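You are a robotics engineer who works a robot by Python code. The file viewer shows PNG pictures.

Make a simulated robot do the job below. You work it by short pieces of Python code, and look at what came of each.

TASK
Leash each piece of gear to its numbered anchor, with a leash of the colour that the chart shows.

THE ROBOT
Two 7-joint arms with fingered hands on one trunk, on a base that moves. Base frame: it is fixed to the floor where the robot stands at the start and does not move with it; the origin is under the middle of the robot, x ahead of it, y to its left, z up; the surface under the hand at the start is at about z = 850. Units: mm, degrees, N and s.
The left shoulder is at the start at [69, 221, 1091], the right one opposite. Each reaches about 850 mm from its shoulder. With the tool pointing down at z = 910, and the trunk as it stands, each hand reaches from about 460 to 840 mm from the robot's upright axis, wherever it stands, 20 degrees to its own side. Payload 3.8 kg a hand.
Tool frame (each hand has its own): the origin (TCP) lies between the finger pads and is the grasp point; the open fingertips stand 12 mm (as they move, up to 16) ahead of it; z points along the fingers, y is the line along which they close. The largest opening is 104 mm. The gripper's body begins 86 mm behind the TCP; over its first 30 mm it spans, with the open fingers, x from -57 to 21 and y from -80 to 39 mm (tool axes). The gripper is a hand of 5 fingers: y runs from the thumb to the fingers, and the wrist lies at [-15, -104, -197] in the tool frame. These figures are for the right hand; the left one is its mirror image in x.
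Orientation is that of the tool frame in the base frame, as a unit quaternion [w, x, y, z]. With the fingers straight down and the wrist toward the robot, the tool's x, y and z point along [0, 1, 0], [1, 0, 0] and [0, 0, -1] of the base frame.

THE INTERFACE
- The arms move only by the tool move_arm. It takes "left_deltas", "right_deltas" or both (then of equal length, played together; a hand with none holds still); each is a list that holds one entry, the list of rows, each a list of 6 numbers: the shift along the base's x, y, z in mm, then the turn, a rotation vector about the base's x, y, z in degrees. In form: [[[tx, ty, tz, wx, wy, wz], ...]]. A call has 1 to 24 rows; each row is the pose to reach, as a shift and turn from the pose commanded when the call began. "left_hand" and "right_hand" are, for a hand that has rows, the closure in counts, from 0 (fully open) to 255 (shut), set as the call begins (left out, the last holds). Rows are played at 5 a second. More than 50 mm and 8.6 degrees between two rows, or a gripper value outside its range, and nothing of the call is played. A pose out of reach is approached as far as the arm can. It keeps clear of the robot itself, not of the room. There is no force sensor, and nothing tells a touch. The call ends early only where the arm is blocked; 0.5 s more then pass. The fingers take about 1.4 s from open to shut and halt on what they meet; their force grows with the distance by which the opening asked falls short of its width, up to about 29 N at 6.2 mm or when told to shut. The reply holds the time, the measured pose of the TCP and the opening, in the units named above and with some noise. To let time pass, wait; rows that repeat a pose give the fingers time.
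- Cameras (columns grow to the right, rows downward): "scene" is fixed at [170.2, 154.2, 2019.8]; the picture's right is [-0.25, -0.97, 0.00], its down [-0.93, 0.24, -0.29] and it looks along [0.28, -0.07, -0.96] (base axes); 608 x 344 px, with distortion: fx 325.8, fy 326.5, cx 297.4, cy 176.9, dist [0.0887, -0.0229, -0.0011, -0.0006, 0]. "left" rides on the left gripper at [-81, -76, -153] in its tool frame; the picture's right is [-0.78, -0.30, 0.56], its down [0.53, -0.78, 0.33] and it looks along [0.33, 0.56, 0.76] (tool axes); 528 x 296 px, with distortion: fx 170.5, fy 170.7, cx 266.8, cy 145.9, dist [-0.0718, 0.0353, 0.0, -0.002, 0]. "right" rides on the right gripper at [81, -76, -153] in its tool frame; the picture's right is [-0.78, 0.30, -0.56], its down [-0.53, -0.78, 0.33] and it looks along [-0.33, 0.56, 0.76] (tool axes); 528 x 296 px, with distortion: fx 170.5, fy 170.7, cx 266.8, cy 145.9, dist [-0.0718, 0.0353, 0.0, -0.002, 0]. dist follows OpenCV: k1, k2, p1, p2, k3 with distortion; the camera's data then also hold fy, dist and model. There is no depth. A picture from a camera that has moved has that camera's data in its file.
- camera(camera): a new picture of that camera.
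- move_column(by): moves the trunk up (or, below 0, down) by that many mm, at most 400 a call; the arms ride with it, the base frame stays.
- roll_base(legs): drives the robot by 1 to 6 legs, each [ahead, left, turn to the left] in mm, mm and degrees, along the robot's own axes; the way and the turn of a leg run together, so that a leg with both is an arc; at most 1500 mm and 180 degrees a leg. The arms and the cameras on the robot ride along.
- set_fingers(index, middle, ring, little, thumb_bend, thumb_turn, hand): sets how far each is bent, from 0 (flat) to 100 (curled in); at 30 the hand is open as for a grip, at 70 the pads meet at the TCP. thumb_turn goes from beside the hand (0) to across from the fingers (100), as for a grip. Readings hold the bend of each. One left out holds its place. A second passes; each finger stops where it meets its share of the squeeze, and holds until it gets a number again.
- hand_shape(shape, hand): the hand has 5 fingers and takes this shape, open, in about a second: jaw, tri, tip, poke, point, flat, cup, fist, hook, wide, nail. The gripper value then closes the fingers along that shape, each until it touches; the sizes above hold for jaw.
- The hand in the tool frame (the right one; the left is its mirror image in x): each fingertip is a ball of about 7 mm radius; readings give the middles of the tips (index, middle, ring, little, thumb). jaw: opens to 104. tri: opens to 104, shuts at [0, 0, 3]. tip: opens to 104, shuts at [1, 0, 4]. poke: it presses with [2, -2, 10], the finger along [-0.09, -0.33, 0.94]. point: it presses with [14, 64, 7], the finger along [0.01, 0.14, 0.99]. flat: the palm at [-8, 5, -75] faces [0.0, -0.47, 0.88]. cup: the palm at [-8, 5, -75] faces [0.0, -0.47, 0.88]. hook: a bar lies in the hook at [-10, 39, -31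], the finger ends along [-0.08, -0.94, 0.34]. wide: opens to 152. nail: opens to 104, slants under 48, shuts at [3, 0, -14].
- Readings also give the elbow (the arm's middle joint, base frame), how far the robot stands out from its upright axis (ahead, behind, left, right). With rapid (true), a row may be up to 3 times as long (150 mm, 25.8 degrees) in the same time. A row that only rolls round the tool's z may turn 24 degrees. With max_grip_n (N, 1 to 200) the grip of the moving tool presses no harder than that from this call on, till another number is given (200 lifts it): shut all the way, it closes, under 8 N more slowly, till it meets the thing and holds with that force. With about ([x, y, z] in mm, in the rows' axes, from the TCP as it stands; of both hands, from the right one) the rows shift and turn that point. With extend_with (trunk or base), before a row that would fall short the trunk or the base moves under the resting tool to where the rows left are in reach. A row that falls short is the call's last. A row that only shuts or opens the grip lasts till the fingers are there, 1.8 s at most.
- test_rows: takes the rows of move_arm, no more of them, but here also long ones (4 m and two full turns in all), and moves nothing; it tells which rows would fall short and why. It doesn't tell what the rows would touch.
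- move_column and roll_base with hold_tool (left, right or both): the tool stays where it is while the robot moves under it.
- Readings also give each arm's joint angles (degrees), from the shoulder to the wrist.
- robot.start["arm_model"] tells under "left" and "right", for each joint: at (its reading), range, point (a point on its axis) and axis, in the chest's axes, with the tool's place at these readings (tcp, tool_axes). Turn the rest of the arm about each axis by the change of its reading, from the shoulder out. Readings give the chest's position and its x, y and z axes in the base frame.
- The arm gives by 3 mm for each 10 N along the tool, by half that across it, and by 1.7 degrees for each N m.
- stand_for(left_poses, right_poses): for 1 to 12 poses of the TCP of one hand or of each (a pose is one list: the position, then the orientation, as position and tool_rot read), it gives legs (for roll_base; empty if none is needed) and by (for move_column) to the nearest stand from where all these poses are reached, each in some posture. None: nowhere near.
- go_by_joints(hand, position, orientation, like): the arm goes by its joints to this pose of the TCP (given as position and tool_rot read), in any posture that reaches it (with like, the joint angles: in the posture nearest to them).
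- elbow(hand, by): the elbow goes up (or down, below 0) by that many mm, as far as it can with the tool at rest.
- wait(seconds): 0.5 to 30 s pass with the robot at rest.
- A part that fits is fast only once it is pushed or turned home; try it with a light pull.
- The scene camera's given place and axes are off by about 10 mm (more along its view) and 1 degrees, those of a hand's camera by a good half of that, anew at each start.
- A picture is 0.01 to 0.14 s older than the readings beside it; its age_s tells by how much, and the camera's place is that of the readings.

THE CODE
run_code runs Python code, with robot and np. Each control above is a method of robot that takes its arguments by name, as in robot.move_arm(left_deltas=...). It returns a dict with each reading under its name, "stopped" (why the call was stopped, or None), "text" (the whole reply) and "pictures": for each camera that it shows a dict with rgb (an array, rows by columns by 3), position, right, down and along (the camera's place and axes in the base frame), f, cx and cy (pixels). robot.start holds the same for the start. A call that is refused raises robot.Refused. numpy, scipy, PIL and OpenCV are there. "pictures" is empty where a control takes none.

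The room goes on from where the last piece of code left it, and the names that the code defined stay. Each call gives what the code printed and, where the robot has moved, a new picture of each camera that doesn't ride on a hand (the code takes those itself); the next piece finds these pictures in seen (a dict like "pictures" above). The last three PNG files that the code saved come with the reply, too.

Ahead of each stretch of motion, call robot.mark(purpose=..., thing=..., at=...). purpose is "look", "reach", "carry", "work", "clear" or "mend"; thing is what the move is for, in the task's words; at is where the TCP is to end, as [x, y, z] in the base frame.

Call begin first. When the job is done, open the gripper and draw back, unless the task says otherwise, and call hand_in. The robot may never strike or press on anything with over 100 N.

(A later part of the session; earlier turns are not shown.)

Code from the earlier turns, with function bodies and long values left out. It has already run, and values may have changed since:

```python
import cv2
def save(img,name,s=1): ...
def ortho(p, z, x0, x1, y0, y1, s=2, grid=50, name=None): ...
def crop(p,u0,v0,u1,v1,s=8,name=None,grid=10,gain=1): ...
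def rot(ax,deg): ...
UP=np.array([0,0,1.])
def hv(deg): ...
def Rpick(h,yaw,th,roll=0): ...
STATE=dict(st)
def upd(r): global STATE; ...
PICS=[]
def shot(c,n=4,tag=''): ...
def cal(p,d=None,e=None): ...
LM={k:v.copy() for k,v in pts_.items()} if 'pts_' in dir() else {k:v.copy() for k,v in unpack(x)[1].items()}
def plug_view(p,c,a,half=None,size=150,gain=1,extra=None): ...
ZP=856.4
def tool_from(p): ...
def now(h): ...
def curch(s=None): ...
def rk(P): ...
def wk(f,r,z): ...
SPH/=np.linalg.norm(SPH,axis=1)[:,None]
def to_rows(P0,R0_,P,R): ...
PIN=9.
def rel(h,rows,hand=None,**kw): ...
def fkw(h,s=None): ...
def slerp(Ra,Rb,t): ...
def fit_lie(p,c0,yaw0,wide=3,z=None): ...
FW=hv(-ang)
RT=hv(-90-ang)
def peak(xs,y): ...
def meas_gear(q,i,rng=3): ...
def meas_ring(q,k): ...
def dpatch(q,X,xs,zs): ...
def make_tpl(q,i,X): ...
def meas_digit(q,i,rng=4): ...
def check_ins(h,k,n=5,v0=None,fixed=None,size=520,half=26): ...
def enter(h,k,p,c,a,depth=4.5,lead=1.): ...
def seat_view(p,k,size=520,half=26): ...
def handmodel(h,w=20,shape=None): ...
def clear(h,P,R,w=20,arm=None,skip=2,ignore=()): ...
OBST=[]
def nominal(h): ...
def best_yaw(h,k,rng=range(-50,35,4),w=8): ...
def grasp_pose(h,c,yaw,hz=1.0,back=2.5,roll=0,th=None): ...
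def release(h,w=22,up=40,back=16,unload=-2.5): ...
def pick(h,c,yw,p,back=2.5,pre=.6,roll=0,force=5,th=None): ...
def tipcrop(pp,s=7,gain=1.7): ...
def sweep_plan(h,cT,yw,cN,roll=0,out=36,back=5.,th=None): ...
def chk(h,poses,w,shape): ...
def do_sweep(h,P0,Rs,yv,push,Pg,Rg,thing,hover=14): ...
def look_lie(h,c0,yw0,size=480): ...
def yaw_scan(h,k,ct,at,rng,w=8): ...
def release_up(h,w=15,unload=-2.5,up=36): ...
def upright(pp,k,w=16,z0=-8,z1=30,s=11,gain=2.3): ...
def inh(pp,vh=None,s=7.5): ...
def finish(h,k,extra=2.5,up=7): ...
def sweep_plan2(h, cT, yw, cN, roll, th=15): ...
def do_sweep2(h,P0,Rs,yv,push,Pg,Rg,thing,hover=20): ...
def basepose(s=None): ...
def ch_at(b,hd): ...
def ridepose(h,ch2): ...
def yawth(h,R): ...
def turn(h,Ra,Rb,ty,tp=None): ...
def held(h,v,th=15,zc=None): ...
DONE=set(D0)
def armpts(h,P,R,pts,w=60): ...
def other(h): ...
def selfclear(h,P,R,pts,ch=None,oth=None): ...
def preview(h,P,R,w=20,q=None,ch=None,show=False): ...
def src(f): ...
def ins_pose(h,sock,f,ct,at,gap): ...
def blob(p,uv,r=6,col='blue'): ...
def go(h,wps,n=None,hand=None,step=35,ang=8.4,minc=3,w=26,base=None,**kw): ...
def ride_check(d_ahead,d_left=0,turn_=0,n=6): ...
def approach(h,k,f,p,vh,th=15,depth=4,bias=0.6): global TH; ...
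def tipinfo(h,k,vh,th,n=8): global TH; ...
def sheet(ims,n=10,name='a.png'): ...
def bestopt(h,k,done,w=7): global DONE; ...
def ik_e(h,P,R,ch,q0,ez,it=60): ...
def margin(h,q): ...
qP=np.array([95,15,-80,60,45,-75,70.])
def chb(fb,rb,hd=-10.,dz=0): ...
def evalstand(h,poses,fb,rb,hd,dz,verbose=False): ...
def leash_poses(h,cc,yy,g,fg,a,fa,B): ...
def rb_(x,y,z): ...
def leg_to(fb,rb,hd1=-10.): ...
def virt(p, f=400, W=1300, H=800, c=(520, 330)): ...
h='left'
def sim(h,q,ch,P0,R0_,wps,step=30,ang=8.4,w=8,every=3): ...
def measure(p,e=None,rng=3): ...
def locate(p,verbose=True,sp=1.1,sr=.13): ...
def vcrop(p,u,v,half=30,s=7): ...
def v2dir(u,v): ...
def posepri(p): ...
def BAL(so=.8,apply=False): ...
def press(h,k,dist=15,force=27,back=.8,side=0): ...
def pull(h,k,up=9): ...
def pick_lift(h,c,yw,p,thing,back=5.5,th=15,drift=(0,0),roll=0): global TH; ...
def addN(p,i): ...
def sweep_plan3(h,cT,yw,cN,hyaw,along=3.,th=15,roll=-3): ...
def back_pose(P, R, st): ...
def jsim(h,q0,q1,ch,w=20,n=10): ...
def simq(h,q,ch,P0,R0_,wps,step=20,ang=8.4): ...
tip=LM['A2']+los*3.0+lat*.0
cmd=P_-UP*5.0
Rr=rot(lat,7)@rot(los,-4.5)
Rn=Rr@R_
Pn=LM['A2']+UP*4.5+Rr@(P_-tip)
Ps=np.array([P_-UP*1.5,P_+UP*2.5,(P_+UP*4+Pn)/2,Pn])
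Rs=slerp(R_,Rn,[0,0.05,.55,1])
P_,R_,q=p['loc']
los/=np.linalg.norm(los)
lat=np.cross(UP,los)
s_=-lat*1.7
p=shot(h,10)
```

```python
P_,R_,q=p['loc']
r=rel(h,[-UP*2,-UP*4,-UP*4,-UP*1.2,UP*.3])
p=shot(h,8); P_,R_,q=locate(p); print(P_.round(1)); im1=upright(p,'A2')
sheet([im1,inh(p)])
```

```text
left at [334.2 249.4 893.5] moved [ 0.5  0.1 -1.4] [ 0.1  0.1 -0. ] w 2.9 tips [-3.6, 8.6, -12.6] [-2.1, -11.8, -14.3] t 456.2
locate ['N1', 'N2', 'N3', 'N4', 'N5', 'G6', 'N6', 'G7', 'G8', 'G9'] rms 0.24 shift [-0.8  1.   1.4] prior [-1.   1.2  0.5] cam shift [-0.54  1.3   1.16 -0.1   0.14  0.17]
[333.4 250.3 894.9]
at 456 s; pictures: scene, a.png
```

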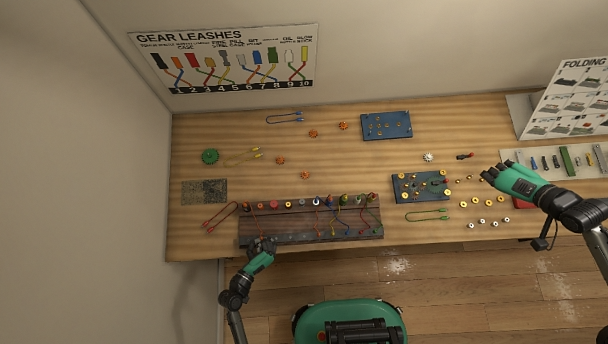

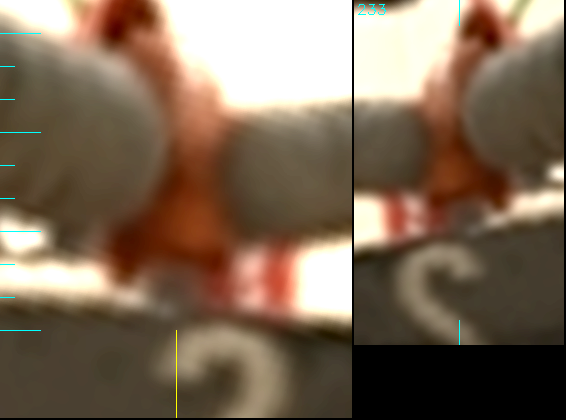

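```python
Cp=LM['A2']+UP*(5.8+9); Pt=Cp-R_@np.array([-9.4,-1.2,-11.6]); cmd=np.array([333.3,250.35,895.9]); d=Pt-cmd; print(Pt,d)
r=rel(h,[[0,0,-.7],[0,0,-.7],[0,0,-.7],d*.3,d*.65,d],hand=int(round(255*(1-15/104))))
p=shot(h,8); P_,R_,q=locate(p); print(P_.round(1))
sheet([upright(p,'A2',w=22,z0=-6,z1=34,s=14,gain=2.6),inh(p)])
```

```text
[335.167 250.65  901.823] [1.867 0.3   5.923]
left at [336.3 250.4 899.3] moved [2.  1.1 5.7] [-0.1  0.1  0. ] w 14.7 tips [-2.5, 15.5, -13.5] [-2.8, -16.6, -15.2] t 458.6
locate ['G1', 'N1', 'N2', 'N3', 'G4', 'N4', 'N5', 'G6', 'N6', 'G7', 'G8', 'G9', 'G10'] rms 0.34 shift [-1.5 -0.2  1.7] prior [-1.3 -0.2  0.8] cam shift [-1.29  0.08  1.42 -0.06  0.15  0.14]
[334.8 250.3 901. ]
at 459 s; pictures: scene, a.png
```

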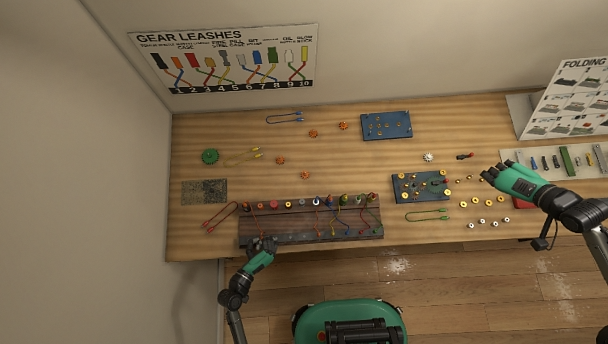

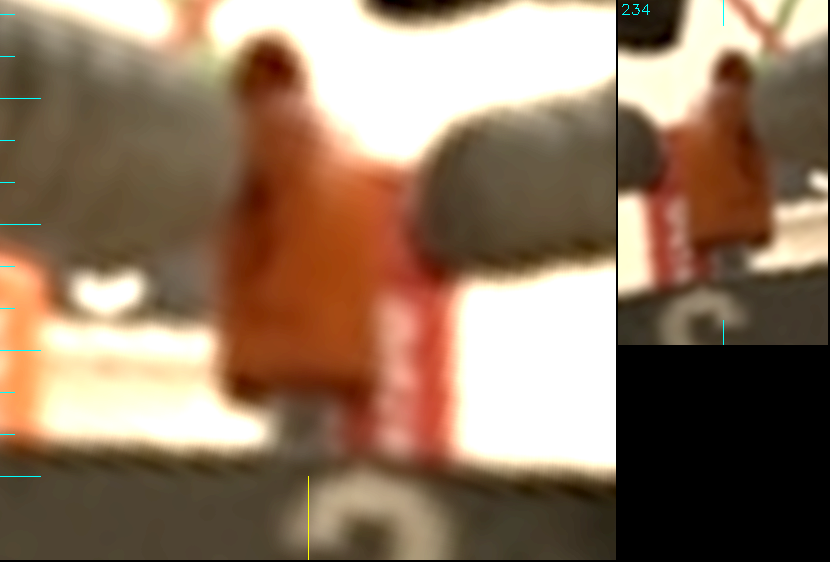

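```python
r=rel(h,[[0,0,.6]],hand=255,max_grip_n=29)
pA=shot(h,5); locate(pA,False)
s_=-lat*.9-los*.4
r=rel(h,[s_*min(1,(i+1)/2)-UP*z for i,z in enumerate((2,4.5,7,9.5,12,13.5))])
p=shot(h,8); print(locate(p)[0].round(1))
sheet([upright(pA,'A2'),upright(p,'A2'),seat_view(p,'A2',418)])
```

```text
left at [334.6 251.3 899.7] moved [-1.6  0.9  0.4] [ 0.   0.  -0.1] w 3.5 tips [-4.8, 8.9, -13.3] [-3.2, -11.7, -15.7] t 460.0
left at [334.4 249.7 892.3] moved [-0.2 -1.6 -7.4] [ 0.  -0.5  0.1] w 3.3 tips [-2.9, 8.4, -12.7] [-0.9, -10.9, -14.9] t 461.5
locate ['G1', 'N1', 'N2', 'N3', 'N4', 'N5', 'G6', 'N6', 'G7', 'G8', 'G9'] rms 0.37 shift [-1.   1.1  3. ] prior [-0.6  0.9  1. ] cam shift [-0.92  1.26  2.91 -0.05  0.05  0.1 ]
[333.4 250.8 895.3]
at 462 s; pictures: scene, a.png
```

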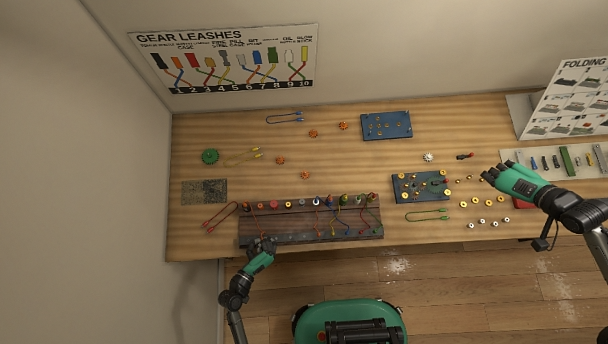

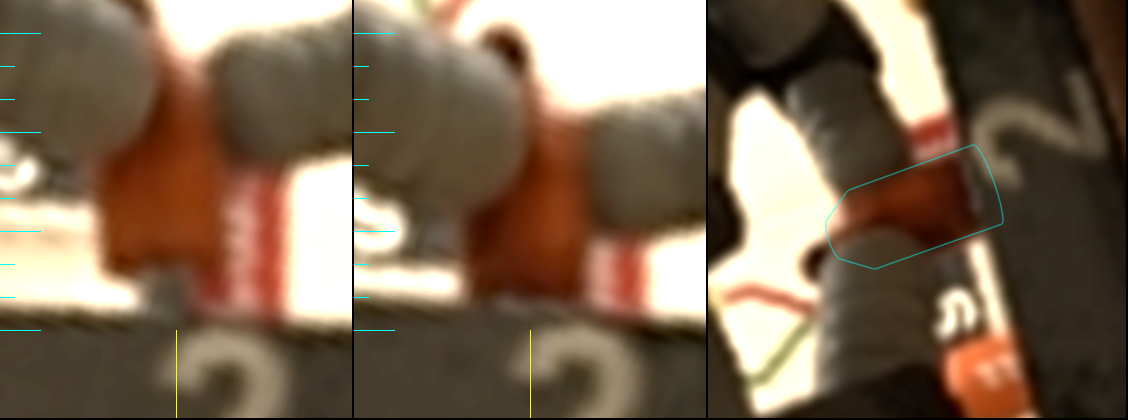

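```python
r=rel(h,[-UP*1.5,-UP*1.5,UP*2.5,UP*6,UP*8.5])
p=shot(h,5); print(locate(p)[0].round(1)); im1=upright(p,'A2'); DONE.add('A2')
r=release_up(h,w=17,unload=-1.8,up=44)
p=shot(h,6); locate(p); ps=shot('scene',8)
sheet([im1,upright(p,'A2'),seat_view(p,'A2',418),ortho(cal(ps),ZP,280,700,100,460,s=1.3)])
print(STATE['left_joint angles'],STATE['left_elbow'])
```

```text
left at [335.4 250.3 892.7] moved [1.  0.6 0.4] [ 0.   0.7 -0.1] w 3.1 tips [-4.4, 7.5, -13.0] [-2.5, -11.3, -15.7] t 462.8
locate ['N1', 'N2', 'N3', 'N4', 'N5', 'G6', 'N6', 'G7', 'G8', 'G9'] rms 0.25 shift [-1.4  0.5  2.7] prior [-1.   0.7  0.9] cam shift [-1.11  0.92  2.47 -0.12  0.12  0.11]
[334.  250.9 895.4]
left at [326.9 249.7 937.5] moved [-8.5 -0.7 44.8] [-0.  -0.2  0.1] w 17.9 tips [-2.6, 16.4, -12.5] [-2.4, -15.7, -15.2] t 464.7
locate ['G1', 'N1', 'G2', 'N2', 'G3', 'N3', 'G4', 'N4', 'G5', 'N5', 'G6', 'N6', 'G7', 'G8', 'G10'] rms 0.28 shift [-0.9  0.6  3.2] prior [-0.5  0.7  1.1] cam shift [-0.59  0.99  2.86 -0.1   0.18  0.17]
[-6.9, 29.1, 36.6, 128.9, 89.9, -59.1, -115.7] [-138.5, 373.2, 849.8]
at 465 s; pictures: scene, a.png
```

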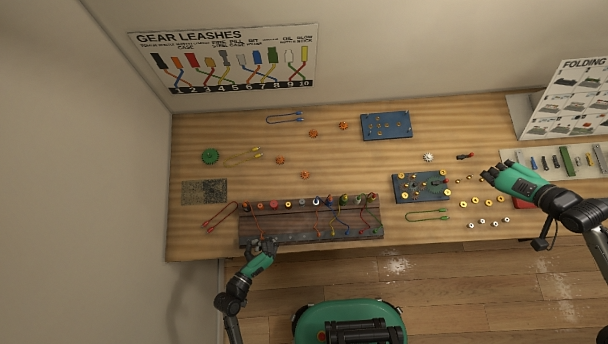

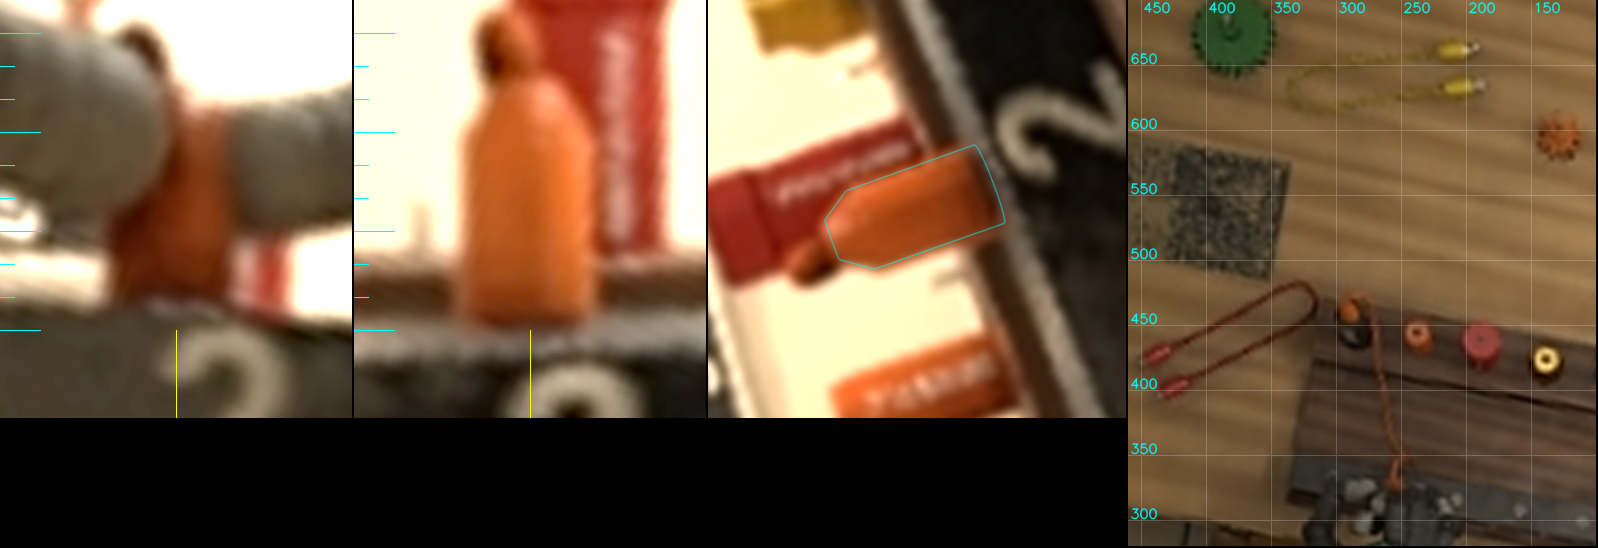

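```python
print([(np.round(rk(np.array(o[:2]))),o[2]) for o in OBST])
def bmap(h,g,fs,rs,dys=(-45,-20,0,20)):
    DONE.add(g); gf,gr=rk(LM[g])
    for f in fs:
        row=[]
        for r_ in rs:
            y0=-10.3-np.degrees(np.arctan2(r_-gr,f-gf))
            row.append('%4d:'%np.hypot(f-gf,r_-gr)+'/'.join('%d'%max(-9,min(30,max(clear(h,*grasp_pose(h,wk(f,r_,ZP),y0+dy,hz=.9,back=5,th=th),24,ignore=('table',))[0][0] for th in (15,10)))) for dy in dys))
        print(f,' '.join('%-18s'%s for s in row))
    DONE.discard(g)
rs=(40,70,100,130,160,260,290,320,350); print(rs); bmap('left','G5',(160,140,120,100),rs)
```

```text
[(array([277., 254.]), 18), (array([301., 371.]), 18), (array([179., 122.]), 18), (array([116., 212.]), 18), (array([ 211., -139.]), 32)]
(40, 70, 100, 130, 160, 260, 290, 320, 350)
160  220:20/11/17/29    200:5/-9/-9/-2     184:8/-4/-9/-9     171:-3/5/10/10     162:-9/-7/4/7      173:7/-2/-6/-9     187:20/8/0/6       204:30/25/25/30    224:30/25/30/30  
140  206:30/19/20/28    185:22/5/-4/-2     167:26/12/0/-9     152:13/14/23/14    143:-6/-8/0/13     155:-3/-9/-9/-9    170:7/0/-3/7       189:30/18/18/29    211:30/15/23/29  
120  193:29/24/27/30    170:27/21/9/7      150:27/26/14/1     134:17/9/14/24     123:1/-9/-9/-2     137:-9/-9/-9/-9    154:0/-3/-1/10     175:23/10/3/10     198:22/4/5/15    
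100  181:8/4/9/22       157:11/4/7/17      135:8/5/5/12       117:4/8/4/7        104:-7/-1/-9/-9    120:-9/-9/-9/-8    140:0/-6/-9/-5     162:13/-5/-9/-9    187:12/-4/-9/-1
at 465 s; pictures: none, as the robot has not moved
```

```python
c0,a0=nominal(h)
P0s,Rs,yv,push=sweep_plan(h,LM['y2b'],-85,LM['y2a']); Pg,Rg=grasp_pose(h,LM['y2b'],-85,hz=.9,back=5.5)
print(clear(h,P0s,Rs,86,ignore=('table',)),clear(h,Pg,Rg,24,ignore=('table',)),push)
for k in ('G5','A4'): print(k,yaw_scan(h,k,c0,a0,(-30,-20,-10,0,10)))
PS=[('sw',(P0s+yv*push,Rs),qP,1070),('pick',(Pg,Rg),qP,1070),('hi',(wk(195,38,1140),Rpick(h,-100,3)),qP,1150),('B36',grasp_pose(h,wk(120,68,ZP),36,hz=.9,back=5),qP,1090),('G5',ins_pose(h,LM['G5'],-8,c0,a0,0),np.array([25,60,-20,125,70,-25,-80.]),960),('A4',ins_pose(h,LM['A4'],-5,c0,a0,0),np.array([0,30,20,125,90,-45,-130.]),870)]
res=sorted([(evalstand(h,PS,fb,rb,hd,0),fb,rb,hd) for fb in (-470,-490,-510,-530) for rb in (400,440,480,520) for hd in (-10,0)],reverse=True)
print([(round(r_[0]),)+r_[1:] for r_ in res[:12]]); evalstand(h,PS,*res[0][1:],0,verbose=True)
```

```text
[(46.3, 'plugG1', 57), (65.4, 'G1', 55), (68.5, 'ob2', 14)] [(50.8, 'plugG1', 57), (53.0, 'ob2', 15), (63.9, 'G1', 57)] 21.951618191400765
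G5 [(-30, [(-3.8, 'plugA2'), (5.2, 'rail')]), (-20, [(9.0, 'rail'), (19.0, 'plugG6')]), (-10, [(14.5, 'plugG6'), (18.3, 'rail')]), (0, [(9.3, 'plugG6'), (26.4, 'rail')]), (10, [(5.2, 'plugG6'), (29.4, 'G6')])]
A4 [(-30, [(26.8, 'board'), (28.4, 'plugA2')]), (-20, [(26.8, 'board'), (36.8, 'table')]), (-10, [(26.8, 'board'), (36.8, 'table')]), (0, [(26.8, 'board'), (36.8, 'table')]), (10, [(26.8, 'board'), (36.7, 'plugA6')])]
[(5, -470, 520, -10), (5, -490, 480, -10), (3, -470, 480, -10), (1, -510, 440, -10), (0, -470, 440, 0), (-9, -530, 400, -10), (-14, -470, 480, 0), (-15, -490, 440, -10), (-19, -490, 440, 0), (-19, -510, 480, -10), (-19, -490, 520, -10), (-24, -530, 440, -10)]
    ('sw', 0, [92, 64, -82, 63, 91, -48, 16], 266, 1069)
    ('pick', 0, [94, 60, -89, 55, 98, -44, 11], 277, 1069)
    ('hi', 0, [115, 29, -6, 23, 19, -92, -22], 377, 1178)
    ('B36', 0, [103, 42, -104, 61, 69, -107, 157], 340, 1089)
    ('G5', 0, [-31, 53, 42, 131, 111, -33, -126], 274, 960)
    ('A4', 0, [-29, 14, 53, 134, 107, -65, -142], 425, 870)
at 465 s; pictures: none, as the robot has not moved
```

```python
ST=(-485,480,-10.)
Pq,Rq=back_pose(P0s+UP*135-FW*8,turn(h,Rs,Rpick(h,-150,-30),.1),ST); P_,R_=now(h); print(Pq,rk(Pq),yawth(h,Rq))
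W=[(P_+UP*35+FW*20,turn(h,R_,Rq,.0,.25)),(P_+UP*70+FW*60,turn(h,R_,Rq,.1,.55)),(P_+(Pq-P_)*[.7,.6,0]+UP*88,turn(h,R_,Rq,.55,.85)),(Pq,Rq)]
q0_=np.array(STATE['left_joint angles'])
q,_,_=sim(h,q0_,curch(),P_,R_,W,step=40,every=3); print()
q2=ik_e(h,P_,R_,curch(),q0_,980)[0]; print(q2.round()); q,_,_=sim(h,q2,curch(),P_,R_,W,step=40,every=3)
```

```text
[ 500.342  310.632 1000.465] (np.float64(55.70280573956037), np.float64(-41.192749206451246)) (np.float64(-91.50138046231413), np.float64(10.49797392710649))
0 [335. 248. 951.] [  -3.   38.   35.  127.   88.  -62. -102.] 0.0 el [-557.  -23.] 873 [(41.8, 'plugA2', 14), (63.2, 'rail', 15)] 322
3 [364. 243. 988.] [ 19.  66.  16. 114.  94. -69. -72.] 0.0 el [-484.  -99.] 983 [(82.1, 'plugG1', 15), (85.8, 'plugA2', 14)] 322
6 [ 398.  248. 1011.] [ 60.  67. -21.  97.  94. -79. -52.] 0.0 el [-415.  -95.] 1031 [(71.7, 'plugG1', 14), (89.6, 'G1', 14)] 322
9 [ 430.  273. 1020.] [ 74.  62. -30.  85.  86. -84. -33.] 0.0 el [-381.  -82.] 1045 [(67.7, 'plugG1', 14), (91.5, 'G1', 14)] 322
12 [ 461.  292. 1019.] [ 82.  59. -38.  75.  80. -84. -14.] 0.0 el [-363.  -73.] 1058 [(66.4, 'plugG1', 14), (91.0, 'G1', 14)] 322
15 [ 491.  306. 1005.] [ 83.  59. -42.  73.  73. -78.   9.] 0.0 el [-360.  -71.] 1060 [(58.4, 'plugG1', 15), (79.9, 'G1', 15)] 322
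16 [ 500.  311. 1000.] [ 84.  59. -44.  71.  70. -77.  17.] 0.0 el [-357.  -69.] 1060 [(58.5, 'plugG1', 15), (78.1, 'G1', 15)] 322

[ -37.   56.   45.  129.  117.  -29. -126.]
0 [335. 248. 951.] [ -36.   62.   49.  127.  110.  -34. -108.] 0.0 el [-598.  -98.] 1000 [(41.8, 'plugA2', 14), (63.2, 'rail', 15)] 322
3 [364. 243. 988.] [-24.  85.  47. 114. 111. -50. -77.] 0.0 el [-513. -123.] 1075 [(82.1, 'plugG1', 15), (85.8, 'plugA2', 14)] 322
6 [ 398.  248. 1011.] [-23. 105.  43.  97. 123. -55. -60.] 0.0 el [-455. -108.] 1156 [(71.7, 'plugG1', 14), (89.6, 'G1', 14)] 322
9 [ 430.  273. 1020.] [-27. 113.  43.  85. 125. -57. -41.] 0.0 el [-425.  -91.] 1182 [(67.7, 'plugG1', 14), (91.5, 'G1', 14)] 322
12 [ 461.  292. 1019.] [-32. 118.  45.  75. 123. -56. -20.] 0.0 el [-401.  -78.] 1190 [(66.4, 'plugG1', 14), (91.0, 'G1', 14)] 322
15 [ 491.  306. 1005.] [-34. 121.  42.  73. 117. -51.   6.] 0.0 el [-390.  -71.] 1192 [(58.4, 'plugG1', 15), (79.9, 'G1', 15)] 322
16 [ 500.  311. 1000.] [-35. 122.  42.  71. 115. -49.  15.] 0.0 el [-384.  -67.] 1193 [(58.5, 'plugG1', 15), (78.1, 'G1', 15)] 322
at 465 s; pictures: none, as the robot has not moved
```

```python
robot.mark(purpose='reach',thing='yellow leash plug',at=P0s.round(0).tolist())
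Pq=Pq+UP*15; W[-1]=(Pq,Rq)
r=go(h,W,step=40,hand=48,w=86)
lg=leg_to(*ST); print(lg); rc=ride_check(*lg); print(rc); assert min(x[0] for o in rc for x in o)>25
r=upd(robot.roll_base(legs=[lg])); print(r['robot x, y, heading'],rk(basepose()[0]),r['left_position'],r['left_elbow'])
p=shot(h,5)
cs={k:fit_lie(p,LM[k]+[1,-2,0],-85) for k in ('y2a','y2b')}; print(cs)
P0s,Rs,yv,push=sweep_plan(h,cs['y2b'][0],-85,cs['y2a'][0])
r=go(h,[(P0s+UP*70,Rs),(P0s+UP*26,Rs)],step=30,w=86)
p=shot(h,6); cs={k:fit_lie(p,*cs[k]) for k in cs}; print(cs); P_,R_=tool_from(p)
sheet([plug_view(cal(p),cc,hv(yy),half=40,size=480,gain=1.4,extra=[P_+R_@np.array(STATE[h+'_fingertips'][0])+7*SPH]) for cc,yy in cs.values()])
```

```text
preview 17 (55.4, 'plugA2', 26) 0 0.0 [ 86.  58. -44.  70.  70. -79.  16.]
left at [ 500.6  310.8 1014.9] err [ 0.2  0.1 -0.5] [-0.2 -0.2 -0. ] w 84.6 q [78, 52, -27, 70, 60, -85, 13] elbow [114.0, 392.7, 1042.0] t 468.6
[105.5, -88.9, -0.0]
[[(218.0, 'gearbox', 0), (62.3, 'plugG1', 15)], [(218.9, 'gearbox', 0), (63.2, 'plugG1', 15)], [(220.7, 'gearbox', 0), (70.5, 'plugG1', 15)], [(223.4, 'gearbox', 1), (83.1, 'plugG1', 15)], [(226.4, 'gearbox', 3), (99.2, 'plugG1', 15)], [(230.1, 'gearbox', 3), (113.7, 'plugA2', 100)]]
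[-127.1, -103.4, -9.9] (np.float64(-484.5812086041046), np.float64(481.5869551809816)) [588.9, 205.2, 1016.3] [201.0, 287.0, 1037.8]
{'y2a': (array([661.827, 206.57 , 856.63 ]), np.float64(-83.63786086061464)), 'y2b': (array([634.047, 202.487, 856.63 ]), np.float64(-84.43582527027989))}
preview 5 (47.8, 'table', 15) 4 0.0 [ 62.  55. -30.  74.  62. -67.  22.]
left at [597.4 203.4 891.3] err [-1.   2.5 -0.2] [-0.1 -0.2 -0. ] w 84.6 q [60, 52, -24, 73, 59, -69, 21] elbow [171.6, 295.1, 987.9] t 472.5
{'y2a': (array([658.268, 206.428, 856.63 ]), np.float64(-74.24210905182531)), 'y2b': (array([633.103, 202.669, 856.63 ]), np.float64(-82.61985769375963))}
at 473 s; pictures: scene, a.png
```

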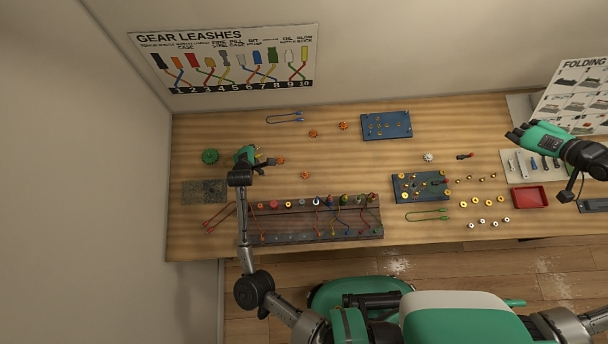

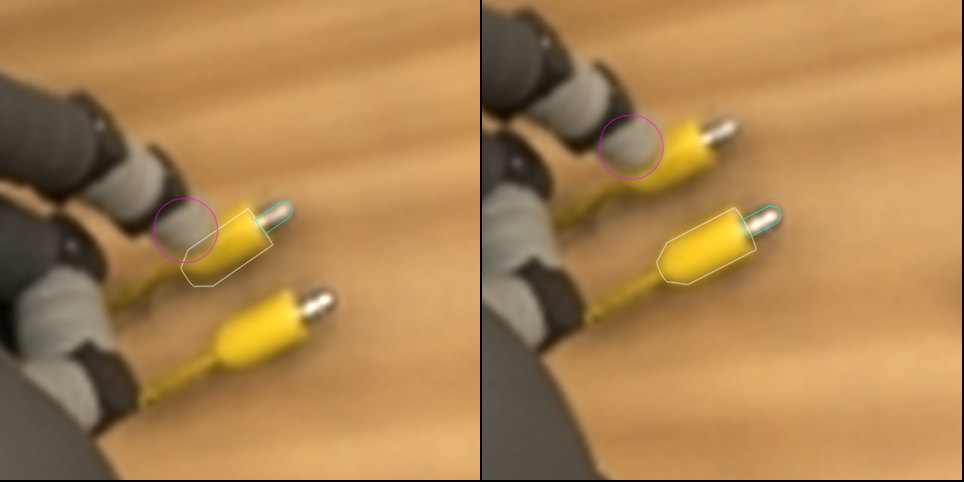

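```python
cT,yT=cs['y2b'][0],-84; cN=cT+[27.8,4.1,0]
P0s,Rs,yv,push=sweep_plan(h,cT,yT,cN); Pg,Rg=grasp_pose(h,cT,yT,hz=.9,back=5.5)
print(preview(h,np.array([P0s,P0s+yv*push,Pg]),np.array([Rs,Rs,Rg]),w=24,show=True))
Pc=tool_from(p)[0].copy(); Pc[2]=np.mean([Pc[2],STATE[h+'_position'][2],fkw(h)[0][2]+.3])
def sweep_go(h,Pc,Rc_,P0,Rs,dv,Pg,Rg,thing,hover=15):
    robot.mark(purpose='work',thing=thing+', slid clear of its neighbour',at=(P0+dv).round(0).tolist())
    Ps=[P0+UP*12,P0+UP*4,P0+UP*.3,P0+dv*.12,P0+dv*.4,P0+dv*.72,P0+dv]
    r=rel(h,to_rows(Pc,Rc_,np.array(Ps),np.array([Rs]*len(Ps))))
    robot.mark(purpose='reach',thing=thing,at=Pg.round(0).tolist())
    Pa=Ps[-1]; Pe=Pg+UP*hover; d=Pe-Pa
    Ps=[Pa+d*[t,t,0]+UP*(z+d[2]*u) for t,z,u in ((.15,5,0),(.4,8,0),(.65,7,0),(.85,4,.1),(1,0,.45),(1,0,1))]
    return rel(h,to_rows(Pa,Rs,np.array(Ps),slerp(Rs,Rg,[.05,.2,.45,.75,1,1])),hand=200)
r=sweep_go(h,Pc,R_,P0s,Rs,yv*push,Pg,Rg,'yellow leash plug')
p,c,yw,im=look_lie(h,cT,yT); sheet([im,cv2.resize(p['rgb'],None,fx=1.6,fy=1.6)],2)
```

```text
0 [598. 200. 865.] [ 57.  52. -25.  74.  58. -66.  23.] 0.0 [(21.8, 'table', 15), (47.2, 'plugG1', 57)] [169. 295. 979.]
1 [619. 202. 865.] [ 62.  49. -27.  66.  57. -66.  19.] 0.0 [(21.8, 'table', 15), (46.0, 'plugG1', 104)] [187. 278. 984.]
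2 [633. 207. 843.] [ 64.  46. -28.  59.  57. -62.  15.] 0.0 [(-0.9, 'table', 15), (27.4, 'plugG1', 104)] [197. 266. 982.]
(((-0.9, 'table', 15), 2), np.float64(0.0), array([ 64.,  46., -28.,  59.,  57., -62.,  15.]))
left at [619.7 201.8 864.2] moved [ 22.3  -1.6 -27.1] [0.  0.6 1.1] w 84.4 tips [0.5, 48.6, 3.8] [0.0, -50.5, 3.1] t 474.3
left at [634.1 206.9 857.4] moved [14.4  5.1 -6.8] [ 0.1 -0.1 -0. ] w 22.2 tips [-3.2, 14.5, -14.9] [-2.1, -19.1, -15.8] t 476.0
lie [633.4 202.8 856.6] -83.8 was [633.1 202.7 856.6] -84
at 476 s; pictures: scene, a.png
```

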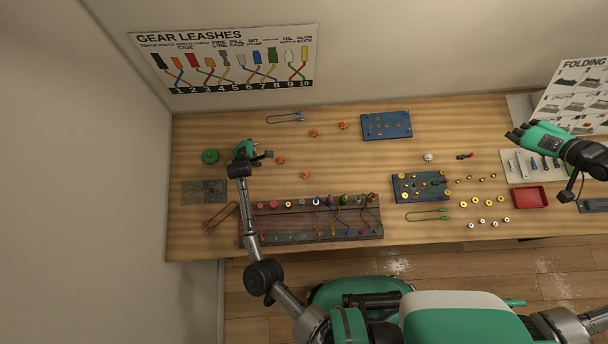

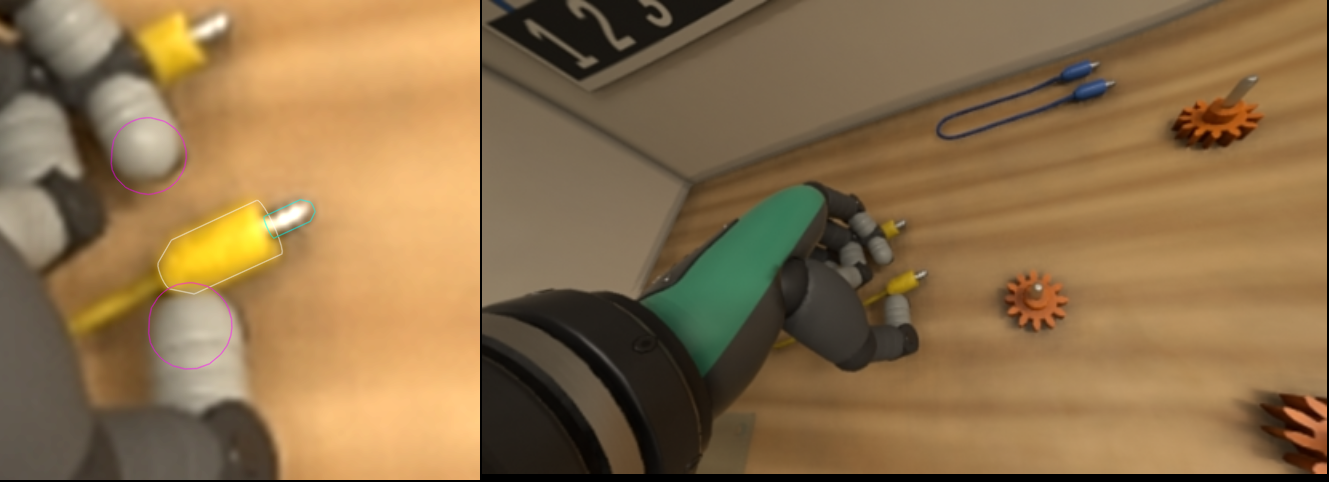

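```python
names=['pick_lift','look_lie','held','locate','check_ins','tipinfo','approach','enter','press','pull','finish','release_up','go','move','rel','sweep_plan3','sweep_go','ins_pose','grasp_pose','back_pose','leg_to','ride_check','evalstand','nominal','Rpick','turn','slerp','yawth','yaw_scan','clear','chk','preview','sim','simq','fit_flat','fit_lie','fit_hand','ortho','crop','sheet','save','shot','upright','inh','seat_view','plug_view','bmap','chb','ik_e','ik','margin','now','basepose']
print(h,c,yw,now(h))
print(LM.keys())
print(DONE)
```

```text
look_lie (h, c0, yw0, size=480)
held (h, v, th=15, zc=None)
locate (p, verbose=True, sp=1.1, sr=0.13)
check_ins (h, k, n=5, v0=None, fixed=None, size=520, half=26)
tipinfo (h, k, vh, th, n=8)
approach (h, k, f, p, vh, th=15, depth=4, bias=0.6)
enter (h, k, p, c, a, depth=4.5, lead=1.0)
press (h, k, dist=15, force=27, back=0.8, side=0)
pull (h, k, up=9)
finish (h, k, extra=2.5, up=7)
release_up (h, w=15, unload=-2.5, up=36)
go (h, wps, n=None, hand=None, step=35, ang=8.4, minc=3, w=26, base=None, **kw)
move (h, wps, hand=None, step=40, ang=8, dry=False, nmin=1, smooth=True, hold=0, base=None, **kw)
rel (h, rows, hand=None, **kw)
sweep_plan3 (h, cT, yw, cN, hyaw, along=3.0, th=15, roll=-3)
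sweep_go (h, Pc, Rc_, P0, Rs, dv, Pg, Rg, thing, hover=15)
ins_pose (h, sock, f, ct, at, gap)
grasp_pose (h, c, yaw, hz=1.0, back=2.5, roll=0, th=None)
back_pose (P, R, st)
leg_to (fb, rb, hd1=-10.0)
ride_check (d_ahead, d_left=0, turn_=0, n=6)
evalstand (h, poses, fb, rb, hd, dz, verbose=False)
nominal (h)
Rpick (h, yaw, th, roll=0)
turn (h, Ra, Rb, ty, tp=None)
slerp (Ra, Rb, t)
yawth (h, R)
yaw_scan (h, k, ct, at, rng, w=8)
clear (h, P, R, w=20, arm=None, skip=2, ignore=())
chk (h, poses, w, shape)
preview (h, P, R, w=20, q=None, ch=None, show=False)
sim (h, q, ch, P0, R0_, wps, step=30, ang=8.4, w=8, every=3)
simq (h, q, ch, P0, R0_, wps, step=20, ang=8.4)
fit_flat (ps, c, yaw, freez=False, it=2)
fit_lie (p, c0, yaw0, wide=3, z=None)
fit_hand (p, th=None, zc=-12.6, v0=None, wide=3)
ortho (p, z, x0, x1, y0, y1, s=2, grid=50, name=None)
crop (p, u0, v0, u1, v1, s=8, name=None, grid=10, gain=1)
sheet (ims, n=10, name='a.png')
save (img, name, s=1)
shot (c, n=4, tag='')
upright (pp, k, w=16, z0=-8, z1=30, s=11, gain=2.3)
inh (pp, vh=None, s=7.5)
seat_view (p, k, size=520, half=26)
plug_view (p, c, a, half=None, size=150, gain=1, extra=None)
bmap (h, g, fs, rs, dys=(-45, -20, 0, 20))
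chb (fb, rb, hd=-10.0, dz=0)
ik_e (h, P, R, ch, q0, ez, it=60)
ik (h, P, R, ch, q0, it=60, center=0.02)
margin (h, q)
now (h)
basepose (s=None)
left [633.355 202.788 856.63 ] -83.76866051068939 (array([634.109, 206.877, 857.368]), array([[-0.102,  0.994,  0.023],
       [ 0.961,  0.105, -0.257],
       [-0.258, -0.004, -0.966]]))
dict_keys(['b2a', 'b2b', 'g1a', 'g1b', 'y2a', 'y2b', 'o1', 'o2', 'o3', 'o4', 'b1a', 'b1b', 'r2a', 'r2b', 'r1a', 'r1b', 'y1a', 'y1b', 'G1', 'G2', 'G3', 'G4', 'G5', 'G6', 'G7', 'G8', 'G9', 'G10', 'A1', 'A2', 'A3', 'A4', 'A5', 'A6', 'A7', 'A8', 'A9', 'A10', 'N5', 'N6', 'N7', 'N8', 'N9', 'N10', 'N4', 'N1', 'N2', 'N3'])
{'A10', 'G7', 'A6', 'G9', 'A8', 'G10', 'A7', 'G8', 'G6', 'G1', 'A9', 'A2'}
at 476 s; pictures: none, as the robot has not moved
```

```python
p,vh=pick_lift(h,c,-84,p,'yellow leash plug',back=5.5,th=15)
```

```text
left at [633.2 207.  842.9] err [-0.1 -0.2  0.2] [-0.1 -0.4  0. ] w 23.1 q [64, 45, -26, 59, 56, -63, 14] t 477.0
["left joints allow a turn about the tool's z of: [40.0, -70.0]"]
left at [632.8 206.2 841.2] moved [-0.4 -0.8 -1.7] [0.1 0.1 0.1] w 8.1 tips [-4.0, 9.8, -14.2] [-1.9, -12.8, -16.1] t 478.6
left at [634.5 205.8 886.1] moved [ 1.6 -0.4 44.9] [-0.1  0.  -0.1] w 7.0 tips [-3.5, 9.8, -13.8] [-1.8, -12.5, -14.7] t 480.1
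in hand [-6.9 -1.2 -3.2] [ -7.1  -1.4 -13. ]
at 480 s; pictures: scene, a.png
```

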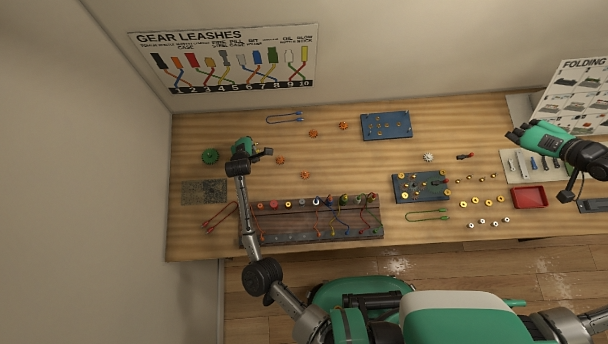

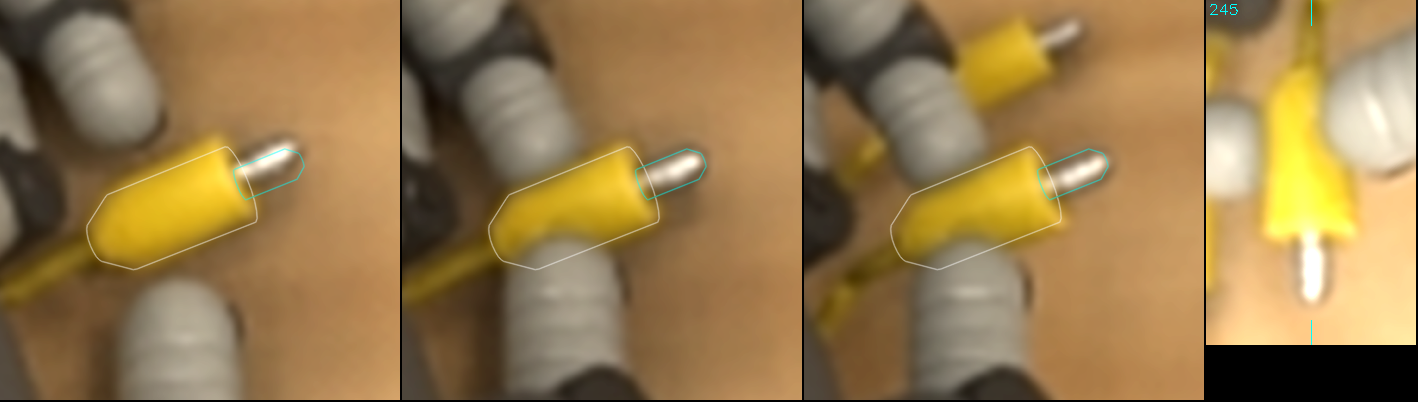

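```python
P_,R_=now(h); print(np.round(rk(P_)),yawth(h,R_),basepose()); print({k:np.round(rk(LM[k])).tolist() for k in ('y2a','y2b','b2a','b2b','r2a','r2b','G5','A4')})
ps=shot('scene',6)
ct,at=held(h,vh,15)
for x in yaw_scan(h,'G5',ct,at,range(-30,21,5)): print(x)
im=ortho(cal(ps),ZP,330,830,-150,450,s=2); save(im,'b.png')
```

```text
[207.  38.] (np.float64(-83.98419766064347), np.float64(15.14223095997834)) (array([-125.949, -104.619,    0.   ]), np.float64(-9.944587424512713), np.float64(1100.4))
{'y2a': [231.0, 30.0], 'y2b': [205.0, 39.0], 'b2a': [371.0, 205.0], 'b2b': [343.0, 206.0], 'r2a': [-39.0, -151.0], 'r2b': [-61.0, -135.0], 'G5': [0.0, 192.0], 'A4': [-110.0, 144.0]}
(-30, [(-3.2, 'plugA2'), (-0.3, 'rail')])
(-25, [(0.6, 'rail'), (11.1, 'plugA2')])
(-20, [(4.5, 'rail'), (19.0, 'plugG6')])
(-15, [(9.6, 'rail'), (16.7, 'plugG6')])
(-10, [(14.5, 'plugG6'), (14.7, 'rail')])
(-5, [(12.1, 'plugG6'), (19.3, 'rail')])
(0, [(9.6, 'plugG6'), (23.1, 'rail')])
(5, [(7.5, 'plugG6'), (25.8, 'rail')])
(10, [(5.9, 'plugG6'), (27.5, 'rail')])
(15, [(4.4, 'plugG6'), (28.0, 'rail')])
(20, [(4.1, 'plugG6'), (27.4, 'rail')])
at 480 s; pictures: b.png
```

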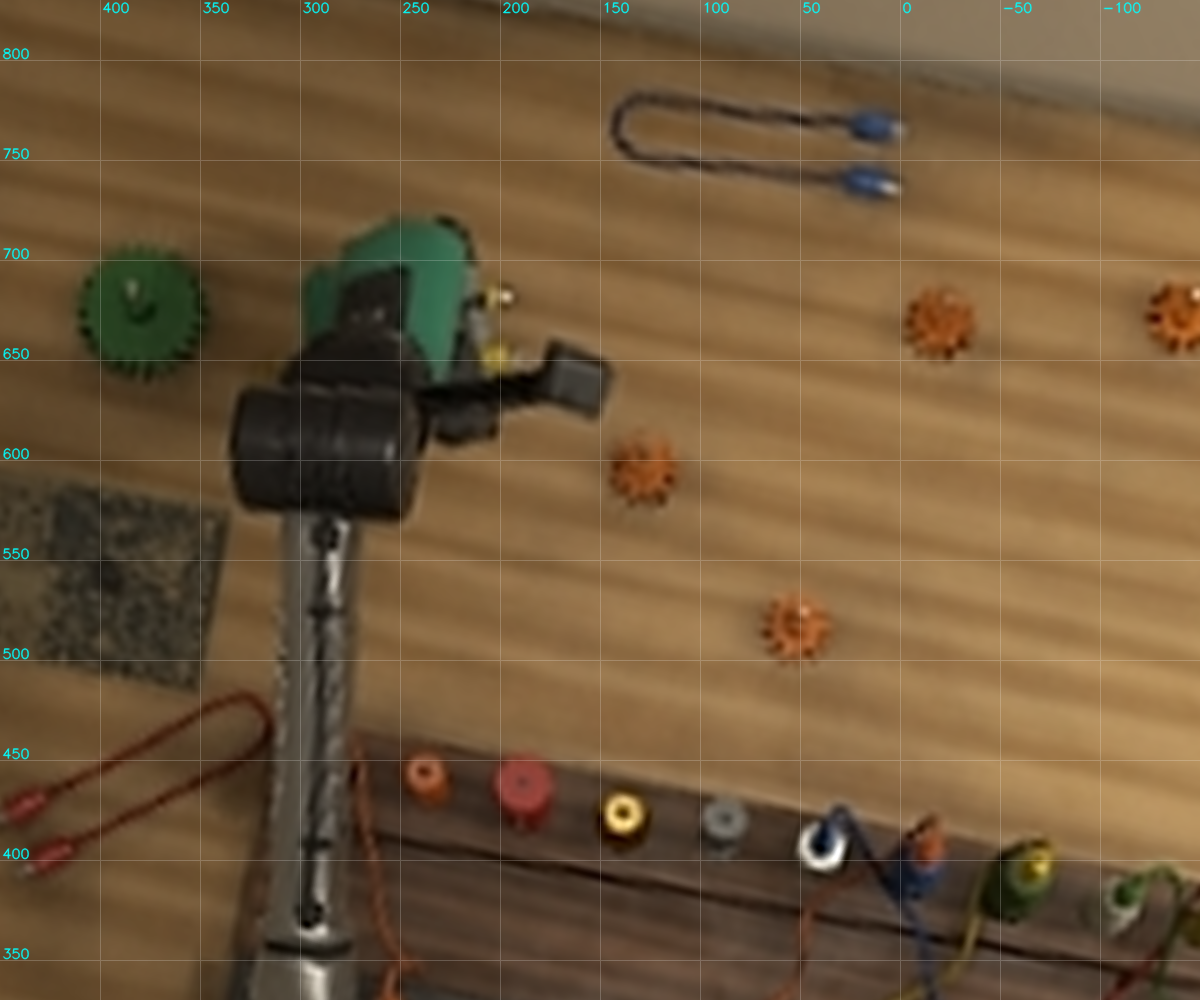

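```python
P_,R_=now(h); q0_=np.array(STATE['left_joint angles'])
W1=[(wk(207,30,950),Rpick(h,-85,14)),(wk(205,24,1040),Rpick(h,-88,10)),(wk(196,28,1120),Rpick(h,-92,5)),(wk(168,38,1155),Rpick(h,-96,1)),(wk(140,45,1160),Rpick(h,-100,-2))]
q,Pa,Ra=sim(h,q0_,curch(),P_,R_,W1,step=22,every=4); print()
F=-12
Ph,Rh=ins_pose(h,LM['G5'],F,ct,at,PIN+36); print(yawth(h,Rh),np.round(rk(Ph)),Ph)
W2=[(Pa-UP*52,turn(h,Ra,Rh,.1,.02)),(wk(118,68,1086),turn(h,Ra,Rh,.35,.15)),(wk(72,116,1048),turn(h,Ra,Rh,.7,.5)),(Ph+UP*20+FW*12-RT*12,turn(h,Ra,Rh,1,.92)),(Ph,Rh)]
_=sim(h,q,curch(),Pa,Ra,W2+[(Ph-UP*45,Rh)],step=18)
```

```text
0 [635. 208. 907.] [ 70.  46. -27.  60.  55. -70.  15.] 0.0 el [-224.   57.] 1003 [(62.9, 'table', 15), (72.8, 'plugG1', 104)] 322
4 [636. 216. 989.] [ 84.  45. -31.  54.  55. -78.  11.] 0.0 el [-206.   61.] 1050 [(105.4, 'plugA2', 100), (122.4, 'rail', 100)] 322
8 [ 632.  219. 1071.] [100.  42. -38.  45.  55. -85.   5.] 0.0 el [-190.   75.] 1107 [(150.2, 'plugA2', 100), (151.5, 'wall', 7)] 322
12 [ 604.  214. 1145.] [111.  41. -45.  45.  56. -92.   0.] 0.0 el [-193.   80.] 1148 [(177.4, 'wall', 7), (190.4, 'plugA2', 100)] 322
14 [ 568.  211. 1160.] [110.  48. -47.  58.  62. -96.   0.] 0.0 el [-213.   55.] 1142 [(189.5, 'plugA2', 100), (210.2, 'rail', 100)] 322

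(np.float64(-192.0), np.float64(-75.02206617784596)) [ 15. 193.] [417.569  87.355 993.111]
0 [ 568.  211. 1143.] [108.  50. -49.  61.  65. -94.  -1.] 0.0 el [-220.   46.] 1132 [(183.7, 'plugA2', 100), (203.7, 'rail', 100)] 322
3 [ 559.  204. 1100.] [102.  57. -51.  70.  75. -88. -11.] 0.0 el [-243.   24.] 1110 [(177.6, 'plugA2', 100), (178.1, 'plugG1', 15)] 322
6 [ 531.  184. 1078.] [ 95.  67. -52.  86.  84. -80. -27.] 0.0 el [-285.   -3.] 1095 [(152.4, 'plugG1', 15), (167.4, 'G3', 15)] 322
9 [ 498.  160. 1055.] [ 86.  81. -51. 105.  92. -63. -44.] 0.0 el [-349.  -26.] 1091 [(132.5, 'G3', 15), (132.8, 'plugG1', 15)] 322
12 [ 464.  130. 1033.] [ 78.  97. -55. 120. 107. -36. -71.] 0.0 el [-424.  -34.] 1112 [(102.3, 'G3', 15), (106.3, 'G5', 3)] 322
15 [ 431.   97. 1011.] [  99.  104.  -88.  128.  143.  -22. -130.] 0.0 el [-465.  -31.] 1095 [(70.9, 'G5', 2), (72.8, 'plugG6', 5)] 322
18 [418.  87. 966.] [ 128.  110. -125.  131.  140.  -18. -143.] 0.0 el [-481.  -24.] 1043 [(25.5, 'G5', 2), (25.8, 'rail', 62)] 322
19 [418.  87. 948.] [ 135.  111. -134.  130.  138.  -19. -145.] 0.0 el [-482.  -21.] 1028 [(9.8, 'G5', 2), (12.7, 'rail', 62)] 322
at 480 s; pictures: none, as the robot has not moved
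```

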